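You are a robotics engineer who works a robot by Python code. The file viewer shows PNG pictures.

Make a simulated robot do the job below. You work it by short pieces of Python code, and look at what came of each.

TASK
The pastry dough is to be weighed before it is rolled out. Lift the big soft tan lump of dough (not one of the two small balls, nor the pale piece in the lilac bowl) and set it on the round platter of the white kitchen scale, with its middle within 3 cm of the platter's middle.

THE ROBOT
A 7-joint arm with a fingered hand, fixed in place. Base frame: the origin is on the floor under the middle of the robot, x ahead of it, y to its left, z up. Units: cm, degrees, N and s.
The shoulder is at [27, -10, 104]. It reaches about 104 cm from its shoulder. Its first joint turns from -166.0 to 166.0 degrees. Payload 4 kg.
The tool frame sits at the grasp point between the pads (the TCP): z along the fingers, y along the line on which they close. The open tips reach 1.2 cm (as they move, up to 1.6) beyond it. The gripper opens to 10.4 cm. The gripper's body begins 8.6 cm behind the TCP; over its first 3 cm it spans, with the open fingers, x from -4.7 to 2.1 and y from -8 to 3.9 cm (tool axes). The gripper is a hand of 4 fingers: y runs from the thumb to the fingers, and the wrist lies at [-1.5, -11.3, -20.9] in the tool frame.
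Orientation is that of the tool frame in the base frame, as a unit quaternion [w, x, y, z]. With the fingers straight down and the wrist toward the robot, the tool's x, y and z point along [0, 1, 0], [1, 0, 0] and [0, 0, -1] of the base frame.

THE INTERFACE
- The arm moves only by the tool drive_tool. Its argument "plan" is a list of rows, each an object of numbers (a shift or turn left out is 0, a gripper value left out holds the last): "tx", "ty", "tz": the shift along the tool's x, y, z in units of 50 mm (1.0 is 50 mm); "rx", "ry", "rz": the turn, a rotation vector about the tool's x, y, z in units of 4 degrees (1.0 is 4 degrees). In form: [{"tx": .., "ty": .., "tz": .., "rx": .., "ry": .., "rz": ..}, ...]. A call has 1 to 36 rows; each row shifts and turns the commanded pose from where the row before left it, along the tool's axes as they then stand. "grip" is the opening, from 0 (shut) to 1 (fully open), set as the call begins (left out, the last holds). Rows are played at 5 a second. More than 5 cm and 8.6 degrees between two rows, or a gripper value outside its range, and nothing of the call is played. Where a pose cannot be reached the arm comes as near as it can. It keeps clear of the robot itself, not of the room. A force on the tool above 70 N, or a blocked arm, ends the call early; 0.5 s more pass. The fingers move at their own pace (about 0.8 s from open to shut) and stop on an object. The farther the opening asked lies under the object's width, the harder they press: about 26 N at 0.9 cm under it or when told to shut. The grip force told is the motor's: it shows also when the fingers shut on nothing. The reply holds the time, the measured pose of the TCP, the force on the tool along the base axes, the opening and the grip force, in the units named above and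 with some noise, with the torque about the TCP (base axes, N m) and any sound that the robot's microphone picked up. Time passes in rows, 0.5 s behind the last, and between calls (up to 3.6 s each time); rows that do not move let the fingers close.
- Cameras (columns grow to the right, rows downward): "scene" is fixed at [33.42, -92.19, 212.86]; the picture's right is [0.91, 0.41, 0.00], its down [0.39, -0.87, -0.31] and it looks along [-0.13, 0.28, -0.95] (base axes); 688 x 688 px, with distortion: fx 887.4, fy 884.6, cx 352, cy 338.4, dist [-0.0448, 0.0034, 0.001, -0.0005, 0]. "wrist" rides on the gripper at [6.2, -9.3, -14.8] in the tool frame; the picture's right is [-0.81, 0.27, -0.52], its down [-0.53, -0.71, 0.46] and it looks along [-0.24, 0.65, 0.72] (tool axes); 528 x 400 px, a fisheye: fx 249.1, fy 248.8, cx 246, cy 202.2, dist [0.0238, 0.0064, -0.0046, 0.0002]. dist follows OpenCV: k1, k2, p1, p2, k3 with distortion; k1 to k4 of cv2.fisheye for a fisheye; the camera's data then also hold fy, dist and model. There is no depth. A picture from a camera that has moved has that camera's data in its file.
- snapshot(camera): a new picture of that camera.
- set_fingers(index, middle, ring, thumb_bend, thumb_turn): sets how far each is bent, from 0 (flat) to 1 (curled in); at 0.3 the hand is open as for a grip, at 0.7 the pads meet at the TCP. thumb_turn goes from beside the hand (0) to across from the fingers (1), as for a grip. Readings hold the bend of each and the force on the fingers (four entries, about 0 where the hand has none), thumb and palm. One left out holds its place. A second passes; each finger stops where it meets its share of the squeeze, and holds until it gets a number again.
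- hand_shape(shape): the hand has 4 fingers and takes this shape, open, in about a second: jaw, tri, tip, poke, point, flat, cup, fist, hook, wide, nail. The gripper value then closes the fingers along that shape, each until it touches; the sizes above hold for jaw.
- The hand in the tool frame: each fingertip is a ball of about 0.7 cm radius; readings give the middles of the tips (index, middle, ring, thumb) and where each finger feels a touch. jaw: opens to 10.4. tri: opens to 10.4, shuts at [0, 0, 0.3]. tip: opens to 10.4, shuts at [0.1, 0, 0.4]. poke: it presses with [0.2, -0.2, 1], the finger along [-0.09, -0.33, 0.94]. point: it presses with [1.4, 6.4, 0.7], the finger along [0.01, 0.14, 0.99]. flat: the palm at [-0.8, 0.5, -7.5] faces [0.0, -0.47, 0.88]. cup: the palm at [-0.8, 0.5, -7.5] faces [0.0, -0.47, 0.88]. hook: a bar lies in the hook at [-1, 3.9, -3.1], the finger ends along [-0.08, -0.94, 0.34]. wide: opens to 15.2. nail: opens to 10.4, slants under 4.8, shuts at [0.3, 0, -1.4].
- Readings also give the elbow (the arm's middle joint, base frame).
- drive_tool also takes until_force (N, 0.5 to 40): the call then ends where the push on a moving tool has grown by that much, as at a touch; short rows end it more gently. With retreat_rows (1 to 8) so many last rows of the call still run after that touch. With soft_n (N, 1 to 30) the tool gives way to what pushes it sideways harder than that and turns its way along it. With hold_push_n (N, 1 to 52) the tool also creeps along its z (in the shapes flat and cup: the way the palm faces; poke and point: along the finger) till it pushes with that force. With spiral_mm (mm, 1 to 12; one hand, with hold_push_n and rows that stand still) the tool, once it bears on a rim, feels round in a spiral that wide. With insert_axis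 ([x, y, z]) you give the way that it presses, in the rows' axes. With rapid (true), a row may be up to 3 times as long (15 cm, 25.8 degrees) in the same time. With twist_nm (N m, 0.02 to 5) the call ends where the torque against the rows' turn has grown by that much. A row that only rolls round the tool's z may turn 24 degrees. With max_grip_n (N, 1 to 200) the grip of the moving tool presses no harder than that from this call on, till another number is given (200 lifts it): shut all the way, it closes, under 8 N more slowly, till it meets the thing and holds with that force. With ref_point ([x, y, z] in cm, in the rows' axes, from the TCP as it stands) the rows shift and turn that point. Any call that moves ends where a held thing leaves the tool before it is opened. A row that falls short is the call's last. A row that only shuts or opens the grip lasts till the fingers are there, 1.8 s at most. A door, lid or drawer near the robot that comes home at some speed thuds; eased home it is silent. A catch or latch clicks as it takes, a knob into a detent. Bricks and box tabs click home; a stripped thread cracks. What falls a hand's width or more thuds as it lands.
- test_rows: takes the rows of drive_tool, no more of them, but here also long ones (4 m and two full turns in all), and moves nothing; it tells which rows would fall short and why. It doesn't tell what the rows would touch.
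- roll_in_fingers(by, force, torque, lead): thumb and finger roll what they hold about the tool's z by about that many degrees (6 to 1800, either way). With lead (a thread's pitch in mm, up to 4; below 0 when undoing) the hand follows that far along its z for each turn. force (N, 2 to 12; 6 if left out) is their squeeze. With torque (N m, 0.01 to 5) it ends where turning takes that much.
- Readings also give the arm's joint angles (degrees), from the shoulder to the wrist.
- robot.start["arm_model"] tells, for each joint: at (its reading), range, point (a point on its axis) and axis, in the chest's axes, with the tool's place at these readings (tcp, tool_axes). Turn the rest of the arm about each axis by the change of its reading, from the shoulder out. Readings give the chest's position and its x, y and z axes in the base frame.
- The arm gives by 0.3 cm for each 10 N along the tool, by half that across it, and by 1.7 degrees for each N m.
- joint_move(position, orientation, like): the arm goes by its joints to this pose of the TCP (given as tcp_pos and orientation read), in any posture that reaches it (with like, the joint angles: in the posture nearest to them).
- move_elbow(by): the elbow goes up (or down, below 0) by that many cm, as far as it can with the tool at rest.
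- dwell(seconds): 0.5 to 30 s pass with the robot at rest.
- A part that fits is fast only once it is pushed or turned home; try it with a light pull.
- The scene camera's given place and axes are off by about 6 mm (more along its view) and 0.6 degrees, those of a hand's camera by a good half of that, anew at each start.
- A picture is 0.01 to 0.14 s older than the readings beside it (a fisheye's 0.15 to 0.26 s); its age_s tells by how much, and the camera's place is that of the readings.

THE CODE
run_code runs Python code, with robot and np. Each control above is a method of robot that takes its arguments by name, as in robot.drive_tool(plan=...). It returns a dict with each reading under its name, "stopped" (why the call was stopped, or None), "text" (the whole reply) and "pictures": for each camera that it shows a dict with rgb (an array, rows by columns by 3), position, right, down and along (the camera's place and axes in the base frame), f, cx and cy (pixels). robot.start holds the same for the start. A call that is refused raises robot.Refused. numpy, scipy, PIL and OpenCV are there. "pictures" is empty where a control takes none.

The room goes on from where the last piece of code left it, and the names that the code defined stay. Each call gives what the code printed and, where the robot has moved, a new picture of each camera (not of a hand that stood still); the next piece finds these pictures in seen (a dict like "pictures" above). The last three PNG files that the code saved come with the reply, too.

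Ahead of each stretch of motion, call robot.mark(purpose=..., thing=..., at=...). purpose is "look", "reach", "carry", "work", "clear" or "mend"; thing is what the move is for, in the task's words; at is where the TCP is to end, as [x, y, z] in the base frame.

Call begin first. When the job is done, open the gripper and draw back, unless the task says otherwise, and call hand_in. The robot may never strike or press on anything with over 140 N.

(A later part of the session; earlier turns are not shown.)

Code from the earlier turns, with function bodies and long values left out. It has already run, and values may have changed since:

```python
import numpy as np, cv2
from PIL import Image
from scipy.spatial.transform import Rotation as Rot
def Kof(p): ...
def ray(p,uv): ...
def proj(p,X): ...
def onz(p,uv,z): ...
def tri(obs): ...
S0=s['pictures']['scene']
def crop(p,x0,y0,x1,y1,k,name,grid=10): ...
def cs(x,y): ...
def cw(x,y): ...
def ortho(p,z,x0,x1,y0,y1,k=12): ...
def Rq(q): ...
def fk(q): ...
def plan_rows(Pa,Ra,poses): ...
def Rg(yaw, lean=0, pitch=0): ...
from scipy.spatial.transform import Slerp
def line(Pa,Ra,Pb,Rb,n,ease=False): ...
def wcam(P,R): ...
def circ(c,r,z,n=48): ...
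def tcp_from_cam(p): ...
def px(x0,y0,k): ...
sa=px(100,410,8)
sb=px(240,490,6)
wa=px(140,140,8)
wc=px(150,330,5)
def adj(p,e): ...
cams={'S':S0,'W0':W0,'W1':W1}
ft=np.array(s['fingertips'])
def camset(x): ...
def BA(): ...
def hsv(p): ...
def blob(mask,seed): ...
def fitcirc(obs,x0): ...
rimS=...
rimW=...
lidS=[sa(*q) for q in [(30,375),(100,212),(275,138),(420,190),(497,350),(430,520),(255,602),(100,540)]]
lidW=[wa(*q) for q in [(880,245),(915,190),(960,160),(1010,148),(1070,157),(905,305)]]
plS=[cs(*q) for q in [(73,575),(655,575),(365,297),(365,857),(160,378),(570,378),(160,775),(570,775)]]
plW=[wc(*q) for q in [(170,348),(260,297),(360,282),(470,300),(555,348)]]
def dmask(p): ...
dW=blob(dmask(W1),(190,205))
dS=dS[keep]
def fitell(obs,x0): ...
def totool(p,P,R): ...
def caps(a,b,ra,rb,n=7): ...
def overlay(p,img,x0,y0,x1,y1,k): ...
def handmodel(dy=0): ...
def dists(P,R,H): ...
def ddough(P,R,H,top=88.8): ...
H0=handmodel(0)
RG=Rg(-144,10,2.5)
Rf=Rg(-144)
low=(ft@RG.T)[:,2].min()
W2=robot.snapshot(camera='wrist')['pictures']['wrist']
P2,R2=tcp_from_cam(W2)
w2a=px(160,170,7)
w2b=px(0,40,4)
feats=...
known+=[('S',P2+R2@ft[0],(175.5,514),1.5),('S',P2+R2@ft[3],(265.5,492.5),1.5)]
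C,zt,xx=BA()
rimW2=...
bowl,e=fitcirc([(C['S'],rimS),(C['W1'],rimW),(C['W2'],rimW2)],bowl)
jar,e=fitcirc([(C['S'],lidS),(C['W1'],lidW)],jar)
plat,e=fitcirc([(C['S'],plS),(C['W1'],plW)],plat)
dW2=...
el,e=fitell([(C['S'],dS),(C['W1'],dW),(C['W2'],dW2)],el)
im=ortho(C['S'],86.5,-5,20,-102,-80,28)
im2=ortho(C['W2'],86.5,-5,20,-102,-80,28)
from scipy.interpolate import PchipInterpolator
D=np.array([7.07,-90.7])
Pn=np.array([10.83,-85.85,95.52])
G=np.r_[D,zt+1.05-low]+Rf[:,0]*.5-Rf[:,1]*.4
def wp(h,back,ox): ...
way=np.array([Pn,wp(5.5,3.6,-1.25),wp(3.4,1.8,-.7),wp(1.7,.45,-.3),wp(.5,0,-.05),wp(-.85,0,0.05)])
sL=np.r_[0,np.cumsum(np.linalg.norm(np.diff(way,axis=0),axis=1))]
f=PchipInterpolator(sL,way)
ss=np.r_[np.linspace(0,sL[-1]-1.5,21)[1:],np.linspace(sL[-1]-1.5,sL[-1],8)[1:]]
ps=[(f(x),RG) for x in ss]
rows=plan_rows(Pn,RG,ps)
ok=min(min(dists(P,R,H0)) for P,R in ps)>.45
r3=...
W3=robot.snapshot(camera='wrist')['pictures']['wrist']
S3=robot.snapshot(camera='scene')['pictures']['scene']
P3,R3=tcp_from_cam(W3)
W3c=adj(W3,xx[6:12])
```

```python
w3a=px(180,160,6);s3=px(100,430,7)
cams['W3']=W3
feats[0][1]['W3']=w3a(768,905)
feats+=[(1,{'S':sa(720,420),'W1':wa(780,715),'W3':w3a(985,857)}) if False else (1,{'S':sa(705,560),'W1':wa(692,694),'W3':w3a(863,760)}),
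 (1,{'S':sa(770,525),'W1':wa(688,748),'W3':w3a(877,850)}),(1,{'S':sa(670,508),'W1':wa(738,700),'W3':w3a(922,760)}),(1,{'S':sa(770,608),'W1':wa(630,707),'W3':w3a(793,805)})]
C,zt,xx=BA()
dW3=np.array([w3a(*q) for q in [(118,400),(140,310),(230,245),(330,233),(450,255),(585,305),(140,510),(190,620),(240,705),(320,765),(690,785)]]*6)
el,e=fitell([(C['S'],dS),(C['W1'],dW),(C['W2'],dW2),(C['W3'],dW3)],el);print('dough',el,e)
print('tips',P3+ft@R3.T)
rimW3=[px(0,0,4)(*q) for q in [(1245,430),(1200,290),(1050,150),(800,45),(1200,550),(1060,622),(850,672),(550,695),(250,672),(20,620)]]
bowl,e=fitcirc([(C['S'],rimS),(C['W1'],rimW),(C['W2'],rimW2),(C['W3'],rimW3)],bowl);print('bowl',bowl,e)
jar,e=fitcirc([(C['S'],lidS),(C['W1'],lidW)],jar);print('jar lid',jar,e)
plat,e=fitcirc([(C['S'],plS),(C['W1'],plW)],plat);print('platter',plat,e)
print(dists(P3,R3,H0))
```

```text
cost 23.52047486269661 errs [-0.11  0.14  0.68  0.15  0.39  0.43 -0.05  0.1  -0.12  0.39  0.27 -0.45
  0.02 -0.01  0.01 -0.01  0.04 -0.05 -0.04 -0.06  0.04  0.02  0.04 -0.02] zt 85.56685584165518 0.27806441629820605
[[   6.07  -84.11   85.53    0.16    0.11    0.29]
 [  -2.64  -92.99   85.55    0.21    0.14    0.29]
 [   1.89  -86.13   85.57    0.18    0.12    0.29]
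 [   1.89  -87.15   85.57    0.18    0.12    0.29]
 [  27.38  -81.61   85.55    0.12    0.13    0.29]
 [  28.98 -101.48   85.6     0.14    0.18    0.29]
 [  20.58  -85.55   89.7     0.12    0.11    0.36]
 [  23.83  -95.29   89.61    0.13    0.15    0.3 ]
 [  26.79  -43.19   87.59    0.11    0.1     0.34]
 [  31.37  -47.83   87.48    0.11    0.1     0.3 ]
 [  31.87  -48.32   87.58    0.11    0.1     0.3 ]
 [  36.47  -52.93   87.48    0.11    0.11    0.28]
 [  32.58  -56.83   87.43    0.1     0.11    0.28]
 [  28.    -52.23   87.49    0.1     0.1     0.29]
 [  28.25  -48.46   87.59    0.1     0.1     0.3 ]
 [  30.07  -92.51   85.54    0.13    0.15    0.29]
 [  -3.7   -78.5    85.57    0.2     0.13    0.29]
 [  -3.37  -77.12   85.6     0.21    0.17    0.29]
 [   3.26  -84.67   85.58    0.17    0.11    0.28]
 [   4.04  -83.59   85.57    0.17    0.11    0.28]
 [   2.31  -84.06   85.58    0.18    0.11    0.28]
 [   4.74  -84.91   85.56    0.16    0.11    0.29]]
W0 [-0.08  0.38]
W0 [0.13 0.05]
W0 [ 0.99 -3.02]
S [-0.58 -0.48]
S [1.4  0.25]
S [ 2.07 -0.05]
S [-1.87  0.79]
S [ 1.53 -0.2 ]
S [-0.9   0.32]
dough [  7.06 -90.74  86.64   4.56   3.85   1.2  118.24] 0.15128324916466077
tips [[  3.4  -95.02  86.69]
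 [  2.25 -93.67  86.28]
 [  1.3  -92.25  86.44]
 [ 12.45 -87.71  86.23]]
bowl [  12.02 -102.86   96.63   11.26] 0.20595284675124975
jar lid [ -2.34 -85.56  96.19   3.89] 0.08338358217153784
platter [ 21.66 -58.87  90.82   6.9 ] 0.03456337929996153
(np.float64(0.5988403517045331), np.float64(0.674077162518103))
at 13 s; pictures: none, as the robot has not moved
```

```python
robot.mark(purpose='reach',thing='big tan lump of dough',at=P3.tolist())
r=robot.drive_tool(plan=[{}]*5 if False else [dict(tx=0)]*5,grip=0.5,max_grip_n=8);print(r['text']);r4=r
```

```text
time_s: 15.5
tcp_pos: [7.87, -90.96, 86.67]
orientation: [0.058, 0.887, -0.453, 0.07]
ft_force: [-0.2, 0.0, -0.7]
mean force: [-0.21, -0.24, 0.01]
torque: [0.0, 0.0, -0.01]
gripper_width: 4.5
gripper_force: 1.0
shape: jaw
bend: [0.53, 0.52, 0.55, 0.54, 1.0]
finger forces: [0.1, 0.0, 0.0, 0.1, 0.1, 0.0]
fingertips: [[0.6, 3.01, 0.39], [-1.1, 3.12, 0.38], [-2.79, 2.7, 0.12], [0.13, -3.04, 0.29]]
joint angles: [77.6, 63.8, -45.8, 68.9, 35.8, 24.9, 29.5]
elbow: [32.66, -49.35, 120.09]
joints allow a turn about the tool's z of: [50.0, -110.0]
chest position: [27.2, -0.22, 103.87]
chest axes: [[1.0, 0.0, -0.0012], [0.0, 1.0, 0.0028], [0.0012, -0.0028, 1.0]]
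at 16 s; pictures: scene, wrist
```

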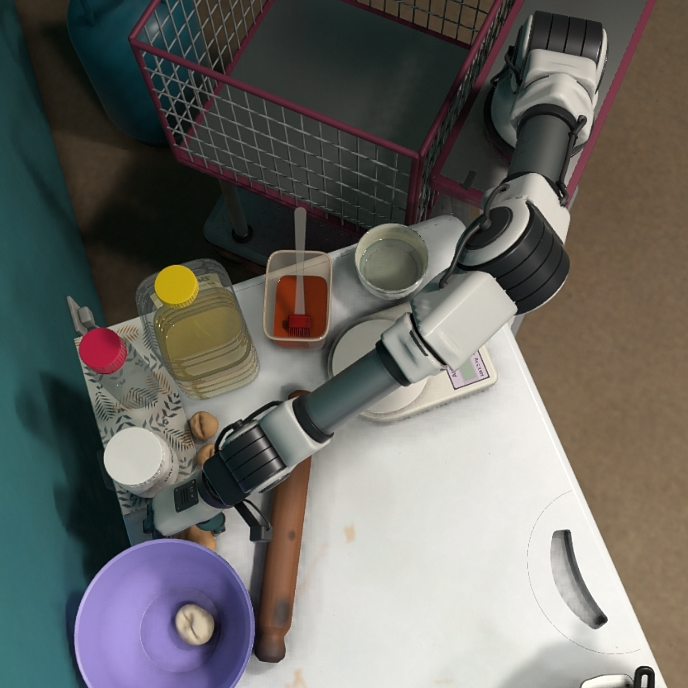

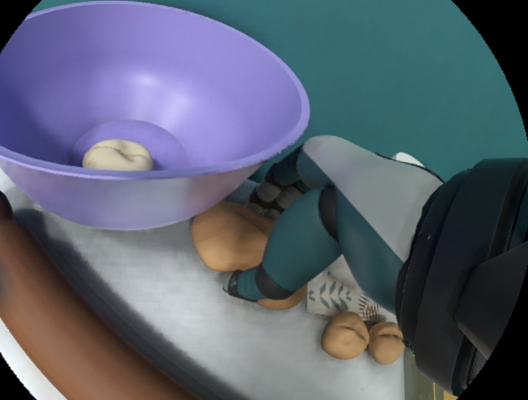

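```python
W4=robot.snapshot(camera='wrist')['pictures']['wrist'];S4=robot.snapshot(camera='scene')['pictures']['scene']
crop(W4,170,160,350,330,7,'a.png');crop(S4,120,470,270,570,8,'c.png')
```

```text
at 16 s; pictures: a.png, c.png
```

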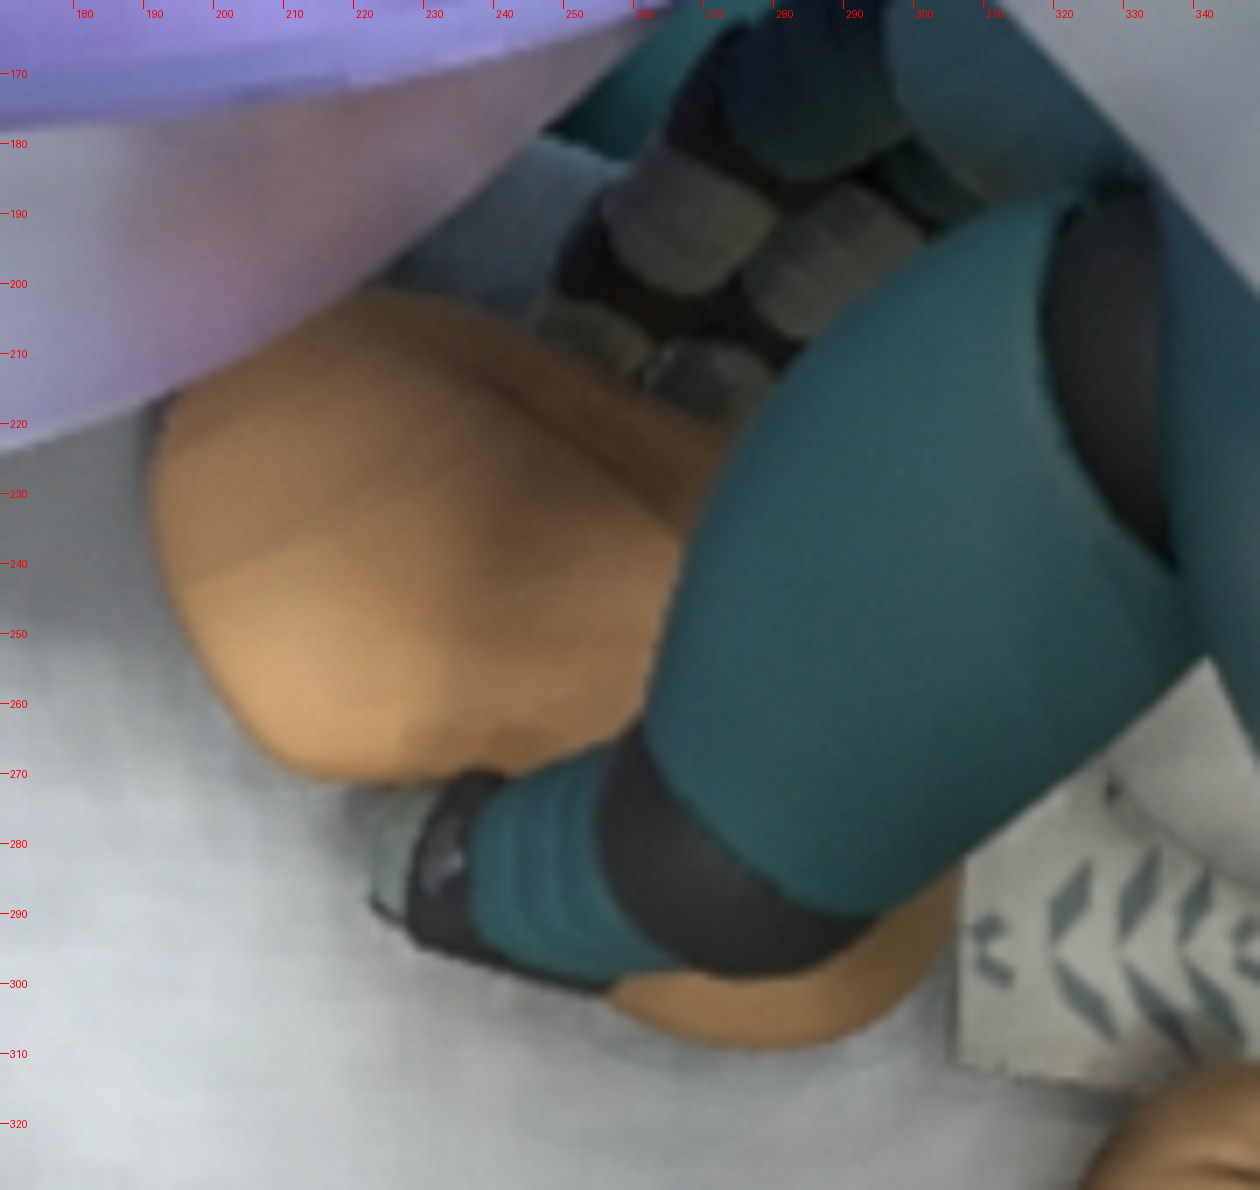

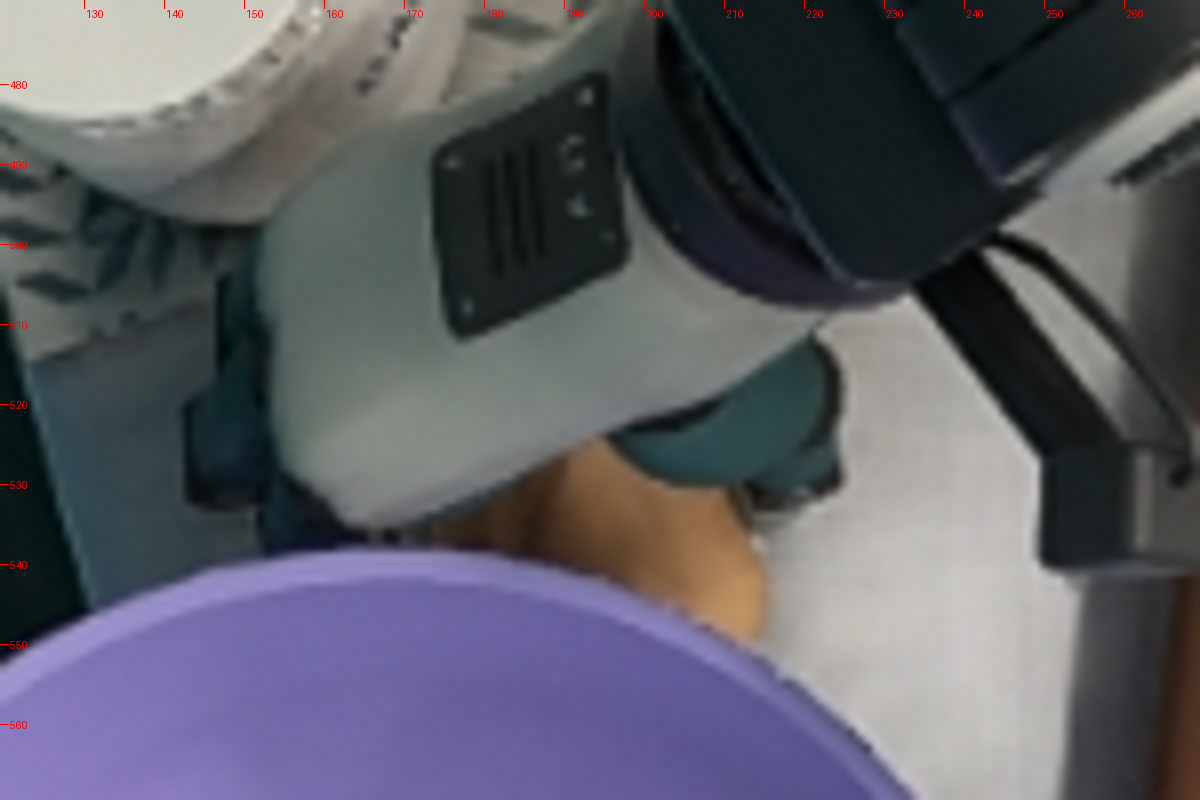

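```python
Pg=np.array([7.8,-90.98,86.67]);H1=handmodel(2.8)
def wq(h,back,ox): return Pg+[0,0,h]-Rf[:,1]*back+Rf[:,0]*ox
ps=[(p,RG) for p in [wq(0,0,0),wq(.25,.1,-.1),wq(.7,.45,-.3),wq(1.3,1.0,-.5),wq(2.0,1.8,-.75),wq(2.7,2.7,-1.0),wq(3.2,3.4,-1.2)]]
for P,R in ps: print(P,np.round(dists(P,R,H1),2))
rows=plan_rows(Pg,RG,ps)
robot.mark(purpose='carry',thing='big tan lump of dough',at=ps[-1][0].tolist())
r=robot.drive_tool(plan=rows,grip=0.42);print(r['text']);r5=r;Pl=ps[-1][0]
```

```text
[  7.8  -90.98  86.67] [0.58 0.8 ]
[  7.82 -90.84  86.92] [0.62 0.81]
[  7.99 -90.47  87.37] [0.74 0.83]
[  8.32 -89.99  87.97] [0.87 0.84]
[  8.82 -89.32  88.67] [1.14 0.89]
[  9.4  -88.58  89.37] [1.39 1.06]
[  9.85 -88.01  89.87] [1.61 1.28]
time_s: 17.4
tcp_pos: [9.88, -87.93, 89.88]
orientation: [0.059, 0.887, -0.453, 0.071]
ft_force: [-0.9, 0.1, -1.4]
torque: [0.0, 0.01, -0.01]
gripper_width: 4.18
gripper_force: 0.2
shape: jaw
bend: [0.53, 0.53, 0.57, 0.54, 1.0]
finger forces: [0.0, 0.1, 0.1, 0.0, 0.0, 0.1]
fingertips: [[0.61, 2.79, 0.39], [-1.11, 2.92, 0.32], [-2.7, 2.44, -0.02], [-0.02, -3.09, 0.37]]
joint angles: [73.2, 57.5, -46.7, 77.8, 34.8, 23.1, 28.3]
elbow: [35.01, -46.44, 124.38]
joints allow a turn about the tool's z of: [70.0, -130.0]
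chest position: [27.21, -0.21, 103.87]
chest axes: [[1.0, -0.0001, -0.0013], [0.0001, 1.0, 0.0027], [0.0013, -0.0027, 1.0]]
at 17 s; pictures: scene, wrist
```

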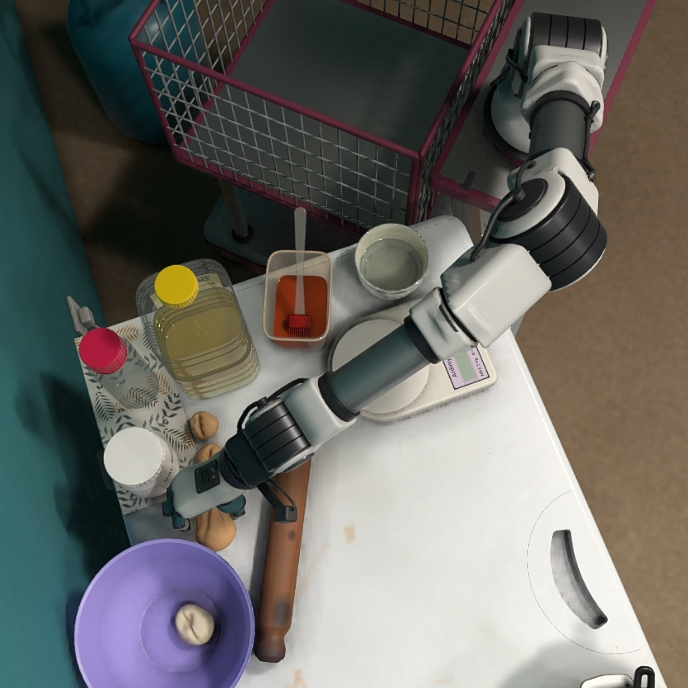

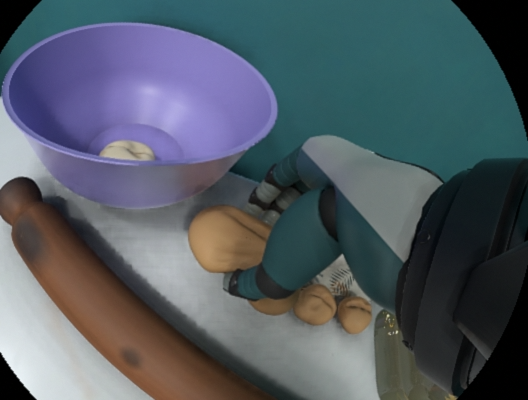

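```python
W5=robot.snapshot(camera='wrist')['pictures']['wrist'];S5=robot.snapshot(camera='scene')['pictures']['scene']
crop(W5,170,160,350,330,7,'a.png');crop(S5,140,450,290,570,8,'c.png')
P5,R5=tcp_from_cam(W5)
```

```text
at 17 s; pictures: a.png, c.png
```

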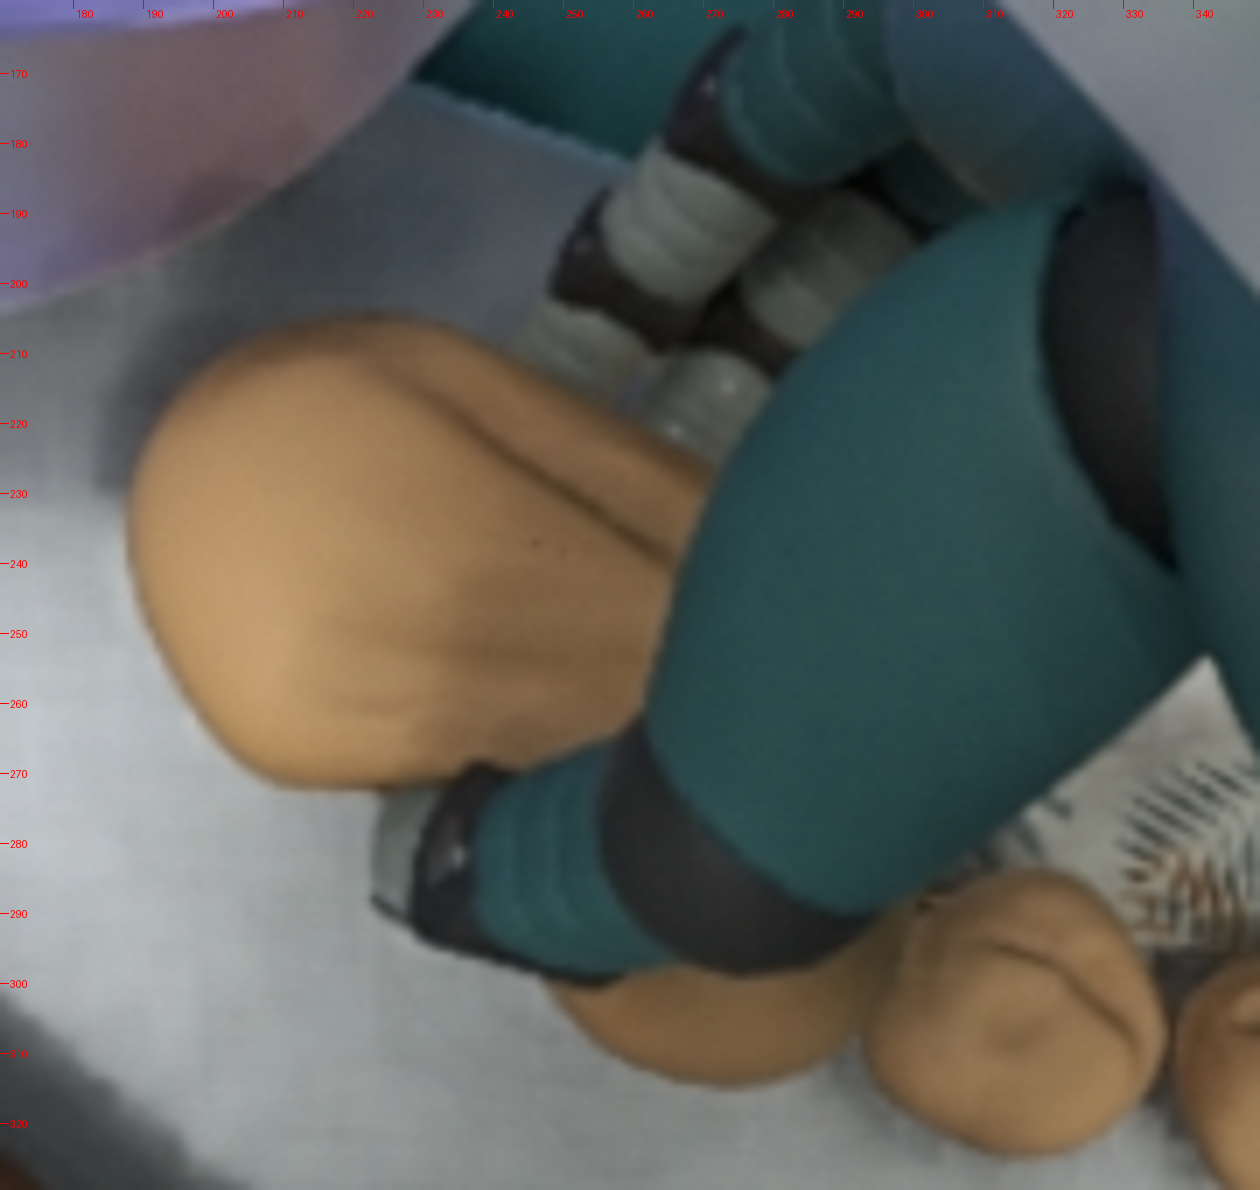

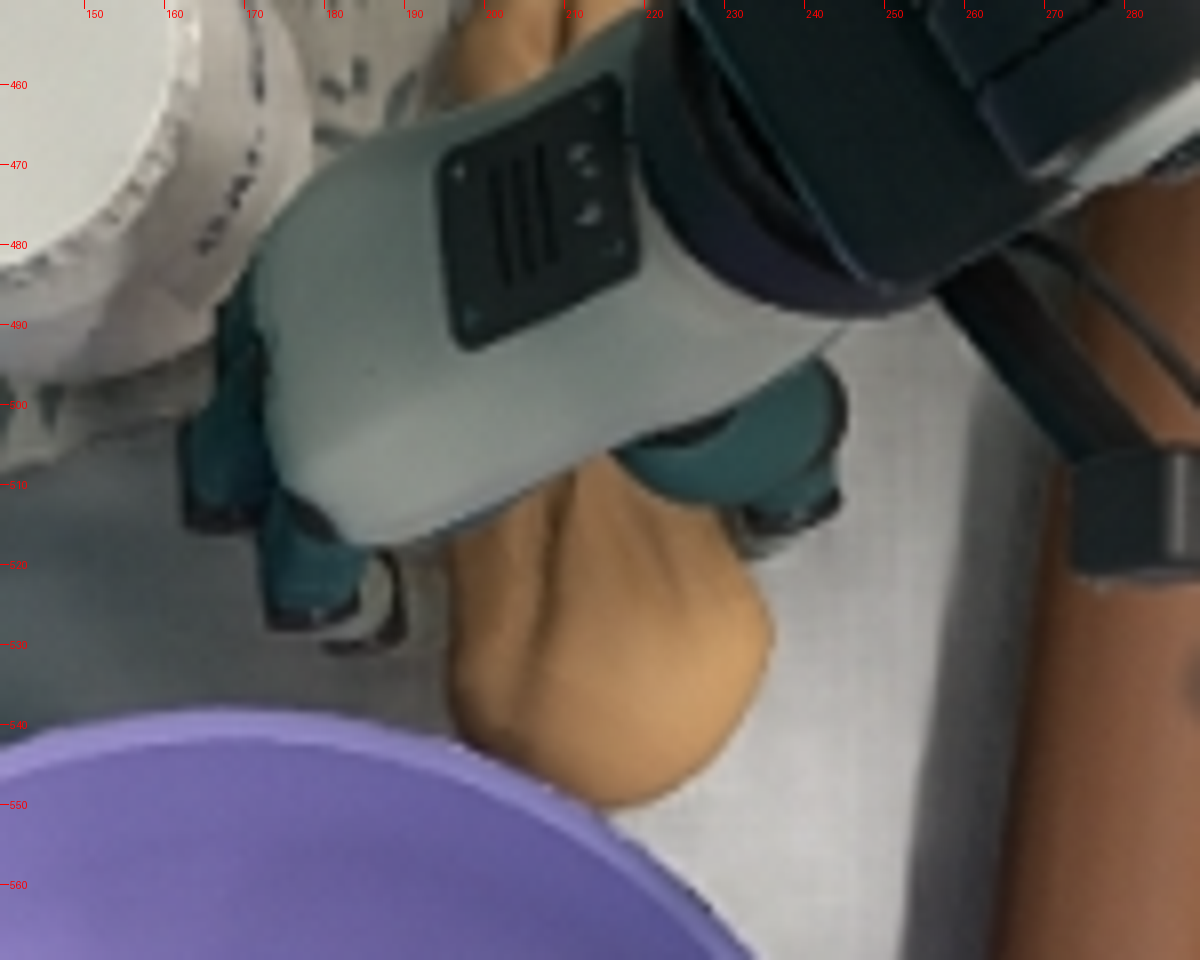

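```python
print('tub corner',tri([(C['S'],(268,335)),(C['W1'],wc(835,72))]))
for z in (92,94,96): print(z,[onz(C['S'],uv,z) for uv in [(326,337),(330,300),(268,335)]])
for z in (88.5,89,90.8): print('platter',z,onz(C['S'],cs(364,577),z))
W5c=adj(W5,xx[6:12])
# far lobe of the held dough
print('lobe',tri([(C['S'],px(140,450,8)(615,665)),(W5c,px(170,160,7)(320,555))]),P5)
PL=np.array([21.55,-58.55]);RP=Rg(-115,10,2.5);Rpf=Rg(-115)
Q=np.r_[PL,95.0]+Rpf[:,0]*.6
way=np.array([Pl,wq(5.6,5.6,-2.0),[13.8,-81.0,95.3],[16.6,-74.5,97.0],[19.8,-66,97.0],Q+[-.35,-1.6,.9],Q])
sL=np.r_[0,np.cumsum(np.linalg.norm(np.diff(way,axis=0),axis=1))];f=PchipInterpolator(sL,way)
n=22;ts=np.arange(1,n+1)/n;u=.3*ts+.7*(3*ts**2-2*ts**3)
sl=Slerp([0,1],Rot.from_matrix([RG,RP]));v=np.clip((u-.2)/.8,0,1);v=3*v**2-2*v**3
ps=[(f(x*sL[-1]),sl(y).as_matrix()) for x,y in zip(u,v)]
for P,R in ps: print(P,np.round(dists(P,R,H1),2))
rows=plan_rows(Pl,RG,ps);print(robot.test_rows(plan=rows)['text'])
```

```text
tub corner (array([  5.88, -62.51,  94.03]), [0.08487801331265969, 0.08487801331264162])
92 [array([ 13.05, -58.7 ,  92.  ]), array([ 11.15, -53.37,  92.  ]), array([  5.43, -61.91,  92.  ])]
94 [array([ 13.39, -59.26,  94.  ]), array([ 11.52, -54.02,  94.  ]), array([  5.89, -62.41,  94.  ])]
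96 [array([ 13.73, -59.81,  96.  ]), array([ 11.89, -54.67,  96.  ]), array([  6.35, -62.92,  96.  ])]
platter 88.5 [ 21.47 -58.37  88.5 ]
platter 89 [ 21.52 -58.51  89.  ]
platter 90.8 [ 21.69 -59.    90.8 ]
lobe (array([ 11.14, -89.64,  89.09]), [0.04533309918008132, 0.04533309918007348]) [  9.69 -87.86  90.05]
[ 10.08 -87.69  90.35] [1.68 1.46]
[ 10.42 -87.21  91.02] [1.83 1.88]
[ 10.86 -86.55  91.81] [2.1  2.37]
[ 11.39 -85.68  92.61] [2.7  2.91]
[ 12.01 -84.57  93.43] [3.68 3.8 ]
[ 12.71 -83.23  94.26] [4.93 4.99]
[ 13.45 -81.72  95.01] [6.38 6.36]
[ 14.22 -80.1   95.64] [7.95 7.69]
[ 15.   -78.34  96.27] [9.7  9.18]
[ 15.8  -76.47  96.78] [11.57 10.77]
[ 16.58 -74.56  97.  ] [13.45 12.34]
[ 17.34 -72.63  97.  ] [15.35 13.9 ]
[ 18.08 -70.7   97.  ] [17.28 15.52]
[ 18.78 -68.81  97.  ] [19.18 17.15]
[ 19.44 -67.    97.  ] [20.8  18.75]
[ 20.06 -65.3   96.98] [22.36 20.29]
[ 20.65 -63.71  96.77] [23.82 21.72]
[ 21.17 -62.28  96.46] [25.15 23.  ]
[ 21.56 -61.06  96.11] [26.31 24.07]
[ 21.83 -60.07  95.77] [27.25 24.92]
[ 21.99 -59.32  95.34] [27.96 25.52]
[ 22.09 -58.8   95.  ] [28.45 25.91]
every row is in reach
fingertips at the last pose, as now bent (base frame): [[21.5, -61.5, 94.8], [19.9, -60.9, 94.5], [18.7, -59.7, 94.6], [23.4, -56.0, 94.5]]
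at 17 s; pictures: scene, wrist
```

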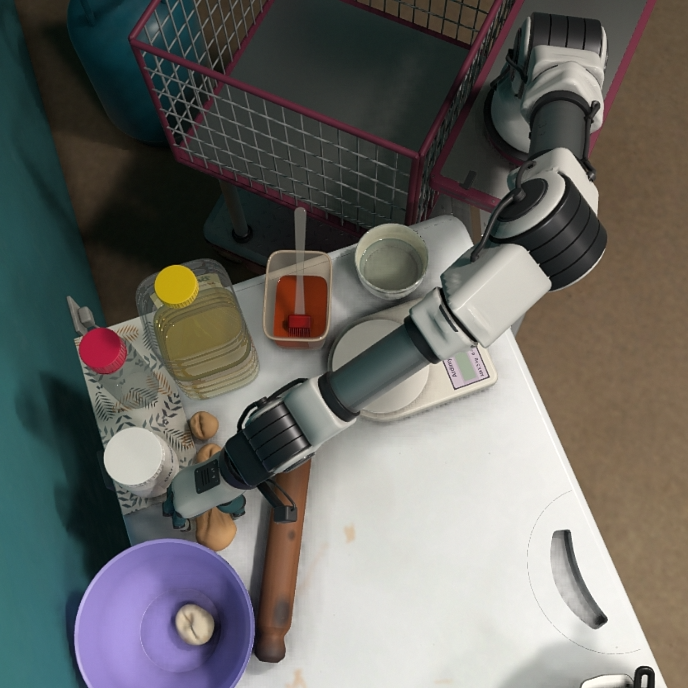

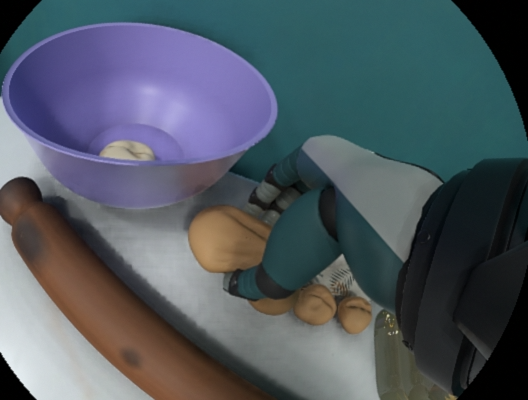

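```python
robot.mark(purpose='carry',thing='big tan lump of dough',at=Q.tolist())
r=robot.drive_tool(plan=rows);print(r['stopped'],r['text']);r6=r
```

```text
None time_s: 22.3
tcp_pos: [22.16, -58.86, 94.9]
orientation: [0.041, 0.972, -0.218, 0.081]
ft_force: [-0.5, 0.0, -1.0]
torque: [0.0, -0.02, -0.03]
gripper_width: 3.88
gripper_force: 0.1
shape: jaw
bend: [0.54, 0.54, 0.58, 0.56, 1.0]
finger forces: [0.0, 0.0, 0.0, 0.0, 0.0, 0.0]
fingertips: [[0.58, 2.74, 0.41], [-1.12, 2.77, 0.43], [-2.8, 2.3, 0.17], [0.0, -2.93, 0.24]]
joint angles: [90.2, 11.6, -7.6, 136.7, 15.0, -9.0, 6.0]
elbow: [26.33, -22.57, 144.54]
joints allow a turn about the tool's z of: [0.0, 0.0]
chest position: [27.16, -0.09, 103.92]
chest axes: [[1.0, 0.0, -0.0012], [0.0, 1.0, 0.0017], [0.0012, -0.0017, 1.0]]
at 22 s; pictures: scene, wrist
```

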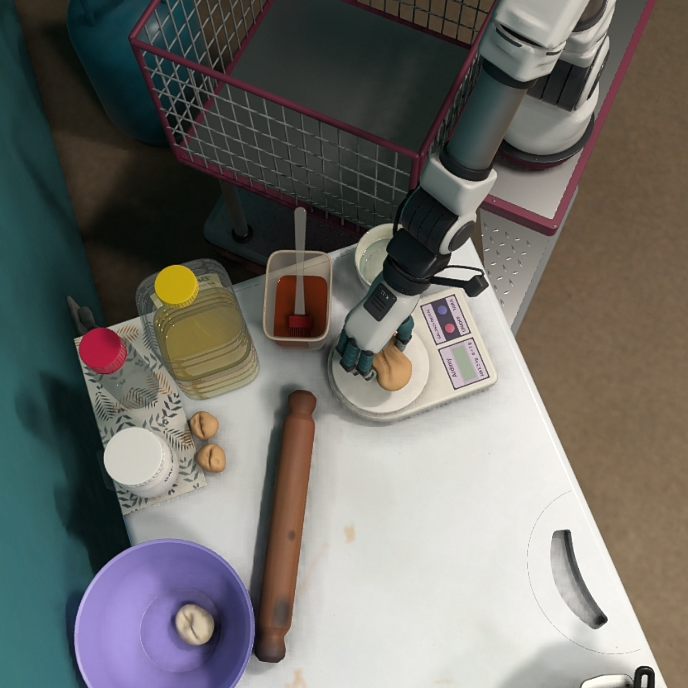

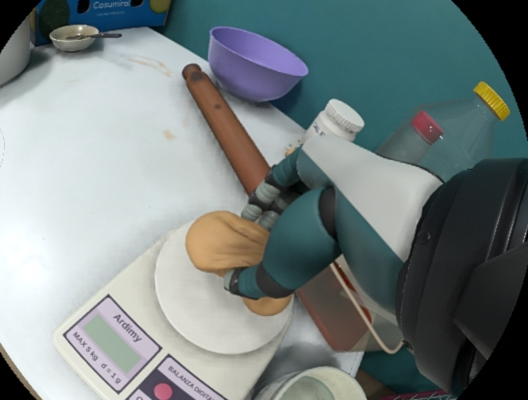

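```python
W6=robot.snapshot(camera='wrist')['pictures']['wrist'];S6=robot.snapshot(camera='scene')['pictures']['scene']
P6,R6=tcp_from_cam(W6);print(P6)
crop(W6,120,190,330,380,6,'a.png');crop(S6,310,290,450,430,8,'c.png')
```

```text
[ 21.92 -58.8   95.07]
at 22 s; pictures: a.png, c.png
```

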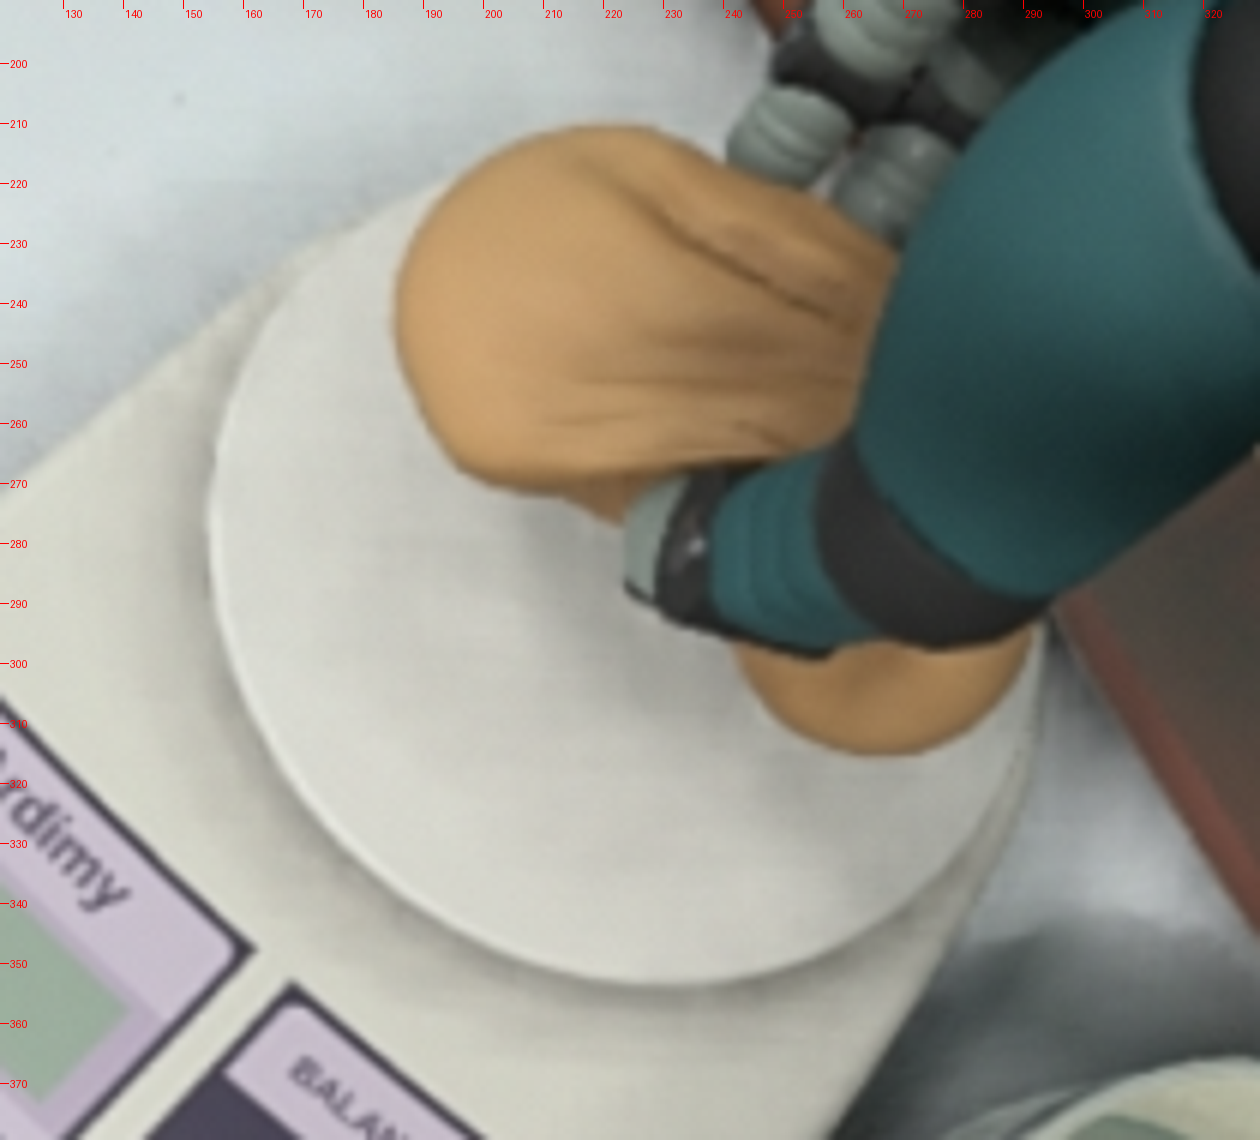

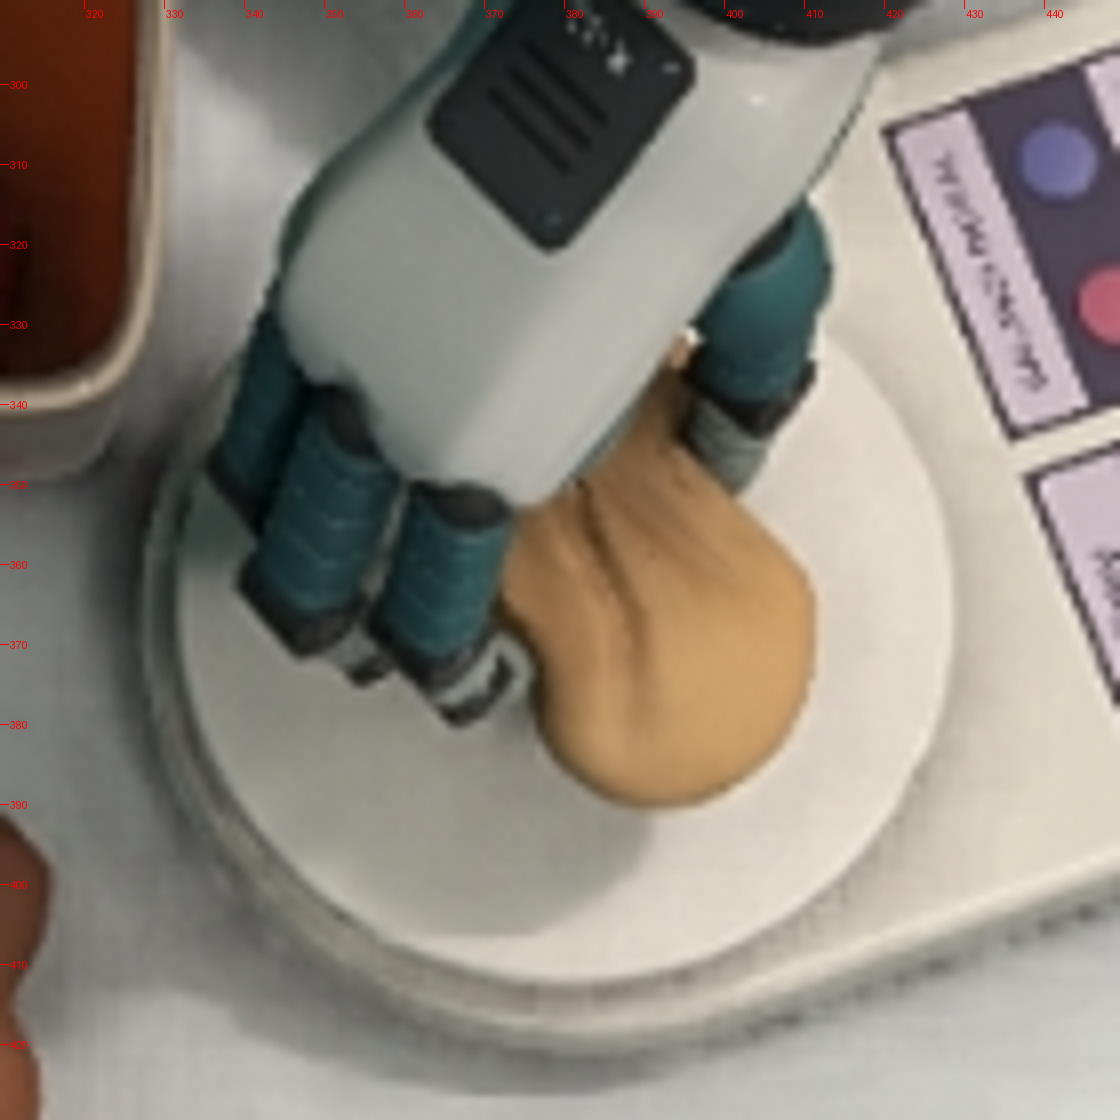

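```python
w6=px(120,190,6);W6c=adj(W6,xx[6:12])
plW6=[w6(*q) for q in [(410,197),(310,265),(240,365),(208,520),(228,660),(300,800),(420,915),(560,973),(680,985),(830,955),(950,865),(1020,740)]]
plat,e=fitcirc([(C['S'],plS),(W6c,plW6)],plat);print('platter',plat,e)
print('panel',tri([(C['S'],cs(709,478)),(W6c,w6(256,948))]))
s6=px(310,290,8)
L1=tri([(C['S'],s6(672,660)),(W6c,w6(570,305))]);print('lobe',L1)
for z in (92.5,93.2,94): print('near lobe',z,onz(W6c,w6(885,610),z), 'ends',onz(W6c,w6(960,735),z),onz(W6c,w6(440,185),z))
```

```text
platter [ 21.37 -58.25  88.65   7.04] 0.0568325876759727
panel (array([ 27.91, -52.27,  87.67]), [0.10063297908784839, 0.1006329790878525])
lobe (array([ 24.  , -59.81,  93.59]), [0.018700916088512504, 0.018700916088513975])
near lobe 92.5 [ 19.65 -55.82  92.5 ] ends [ 18.89 -53.96  92.5 ] [ 25.37 -62.17  92.5 ]
near lobe 93.2 [ 20.04 -55.63  93.2 ] ends [ 19.31 -53.85  93.2 ] [ 25.54 -61.74  93.2 ]
near lobe 94 [ 20.49 -55.42  94.  ] ends [ 19.79 -53.72  94.  ] [ 25.72 -61.24  94.  ]
at 22 s; pictures: none, as the robot has not moved
```

```python
Pq=np.array([22.05,-58.82,94.97]);E=np.array([21.75,-58.9,90.75])
ps=line(Pq,RP,E,RP,8,ease=True);rows=plan_rows(Pq,RP,ps)
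t=robot.test_rows(plan=rows);print(t['text'])
if 'every row is in reach' in t['text']:
    robot.mark(purpose='carry',thing='big tan lump of dough',at=E.tolist())
    r=robot.drive_tool(plan=rows,until_force=4);print(r['stopped'],r['text']);r7=r
```

```text
every row is in reach
fingertips at the last pose, as now bent (base frame): [[21.2, -61.5, 90.5], [19.7, -60.9, 90.2], [18.3, -59.7, 90.2], [23.1, -56.2, 90.3]]
stopped in row 8: the force on the tool changed by as much as was asked; the commanded pose now lies on the row's line, as far along as the tool got time_s: 24.7
tcp_pos: [21.92, -58.89, 91.48]
orientation: [0.039, 0.972, -0.218, 0.081]
ft_force: [-0.4, -0.1, 1.2]
torque: [-0.02, 0.01, 0.01]
gripper_width: 3.66
gripper_force: 0.2
shape: jaw
bend: [0.56, 0.55, 0.6, 0.56, 1.0]
finger forces: [0.0, 0.1, 0.0, 0.0, 0.0, 0.0]
fingertips: [[0.58, 2.48, 0.39], [-1.06, 2.62, 0.37], [-2.83, 2.1, -0.02], [-0.05, -2.72, 0.26]]
joint angles: [94.6, 16.4, -3.2, 137.9, 10.5, -15.0, 10.2]
elbow: [25.37, -25.87, 143.36]
joints allow a turn about the tool's z of: [20.0, -350.0]
chest position: [27.15, -0.09, 103.92]
chest axes: [[1.0, 0.0, -0.0012], [0.0, 1.0, 0.0017], [0.0012, -0.0017, 1.0]]
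stopped in row 8: the force on the tool changed by as much as was asked; the commanded pose now lies on the row's line, as far along as the tool got
at 25 s; pictures: scene, wrist
```

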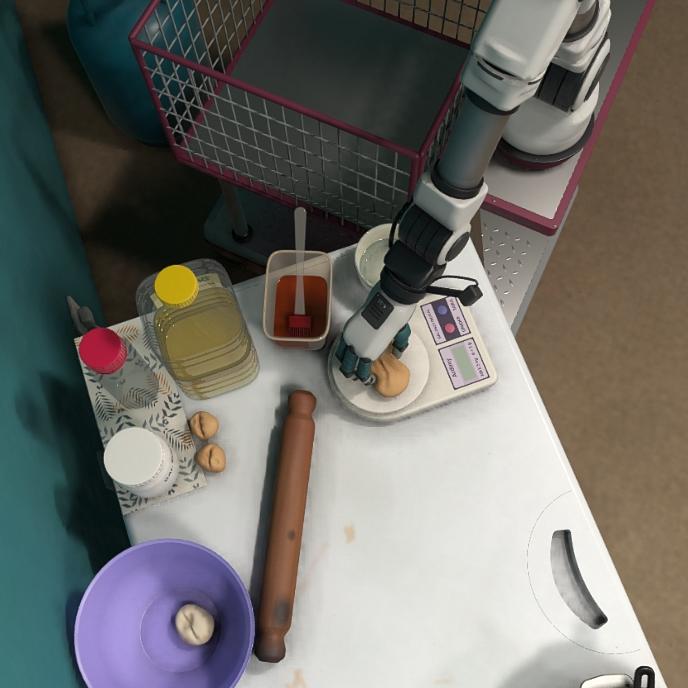

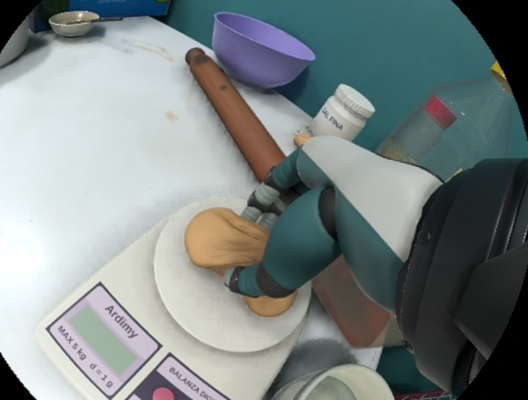

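```python
Pe=np.array(r7['tcp_pos'])
up=[Pe]*4+[Pe+d for d in np.array([[0,0,.4],[0,0,1.3],[0,0,2.7],[.1,.1,4.6],[.5,.4,6.8],[1.2,.9,9],[2.1,1.5,11],[3,2.1,12.6],[3.6,2.6,13.6],[3.9,2.8,14]])]
rows=plan_rows(Pe,RP,[(p,RP) for p in up])
t=robot.test_rows(plan=rows);print(t['text'])
if 'every row is in reach' in t['text']:
    robot.mark(purpose='clear',thing='big tan lump of dough',at=up[-1].tolist())
    r=robot.drive_tool(plan=rows,grip=1.0);print(r['stopped'],r['text']);r8=r
```

```text
every row is in reach
fingertips at the last pose, as now bent (base frame): [[25.2, -58.5, 105.1], [23.7, -57.8, 104.8], [22.3, -56.6, 104.9], [26.9, -53.5, 104.9]]
None time_s: 29.1
tcp_pos: [25.74, -55.74, 105.19]
orientation: [0.04, 0.972, -0.218, 0.081]
ft_force: [0.0, -0.4, -0.2]
torque: [0.01, 0.0, 0.0]
gripper_width: 10.16
gripper_force: 0.1
shape: jaw
bend: [0.31, 0.3, 0.3, 0.33, 0.97]
finger forces: [0.1, 0.0, 0.0, 0.0, 0.0, 0.0]
fingertips: [[0.55, 5.98, 0.27], [-1.13, 5.88, 0.38], [-2.82, 6.06, 0.14], [-0.01, -6.02, 0.22]]
joint angles: [-12.7, 12.3, -111.3, 134.2, 33.0, 11.4, -6.2]
elbow: [35.32, -11.72, 145.68]
joints allow a turn about the tool's z of: [200.0, -10.0]
chest position: [27.17, -0.05, 103.92]
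chest axes: [[1.0, -0.0001, -0.0013], [0.0001, 1.0, 0.0013], [0.0013, -0.0013, 1.0]]
at 29 s; pictures: scene, wrist
```

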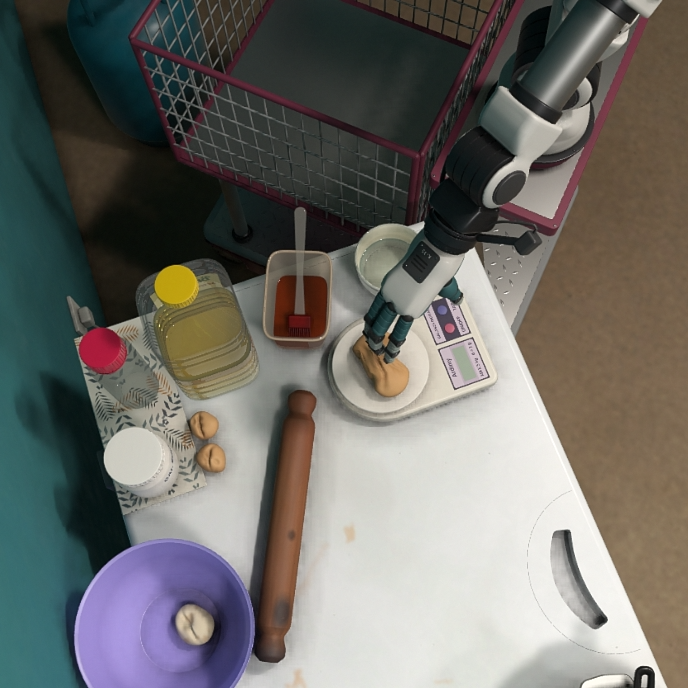

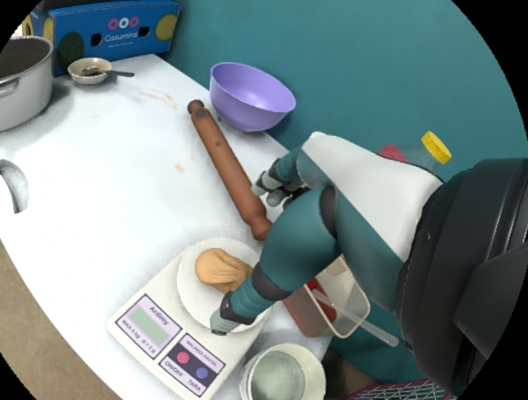

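```python
S8=robot.snapshot(camera='scene')['pictures']['scene']
crop(S8,310,290,450,430,8,'c.png')
c=blob(dmask(S8),(390,378));X=onz(C['S'],c,90.3)[:,:2].astype(np.float32)
hull=cv2.convexHull(X);m=cv2.moments(hull);cen=np.array([m['m10'],m['m01']])/m['m00']
print('dough middle',cen,'platter',plat[:2],'offset',np.linalg.norm(cen-plat[:2]),'farthest',np.linalg.norm(X-plat[:2],axis=1).max())
d=np.abs(S8['rgb'].astype(int)-S0['rgb'].astype(int)).max(2)
Image.fromarray(np.hstack([S0['rgb'],S8['rgb'],np.repeat(np.clip(d*3,0,255).astype(np.uint8)[...,None],3,2)])).save('d.png')
```

```text
dough middle [ 21.85 -59.06] platter [ 21.37 -58.25] offset 0.9352048779450292 farthest 5.481002404004731
at 29 s; pictures: c.png
```

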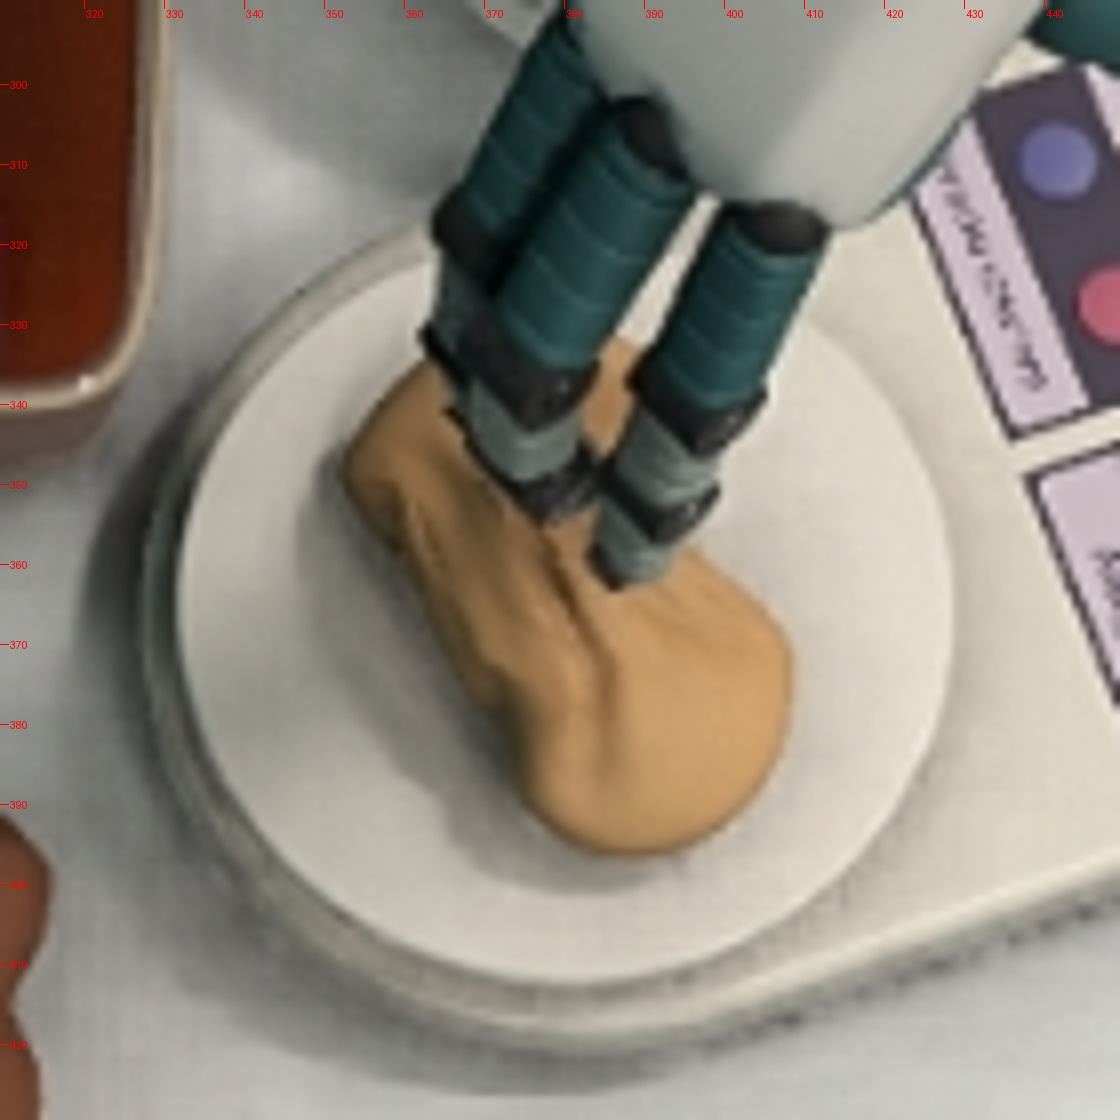

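```python
Image.fromarray(np.clip(d*3,0,255).astype(np.uint8)).convert('RGB').resize((1032,1032)).save('e.png')
```

```text
at 29 s; pictures: e.png
```

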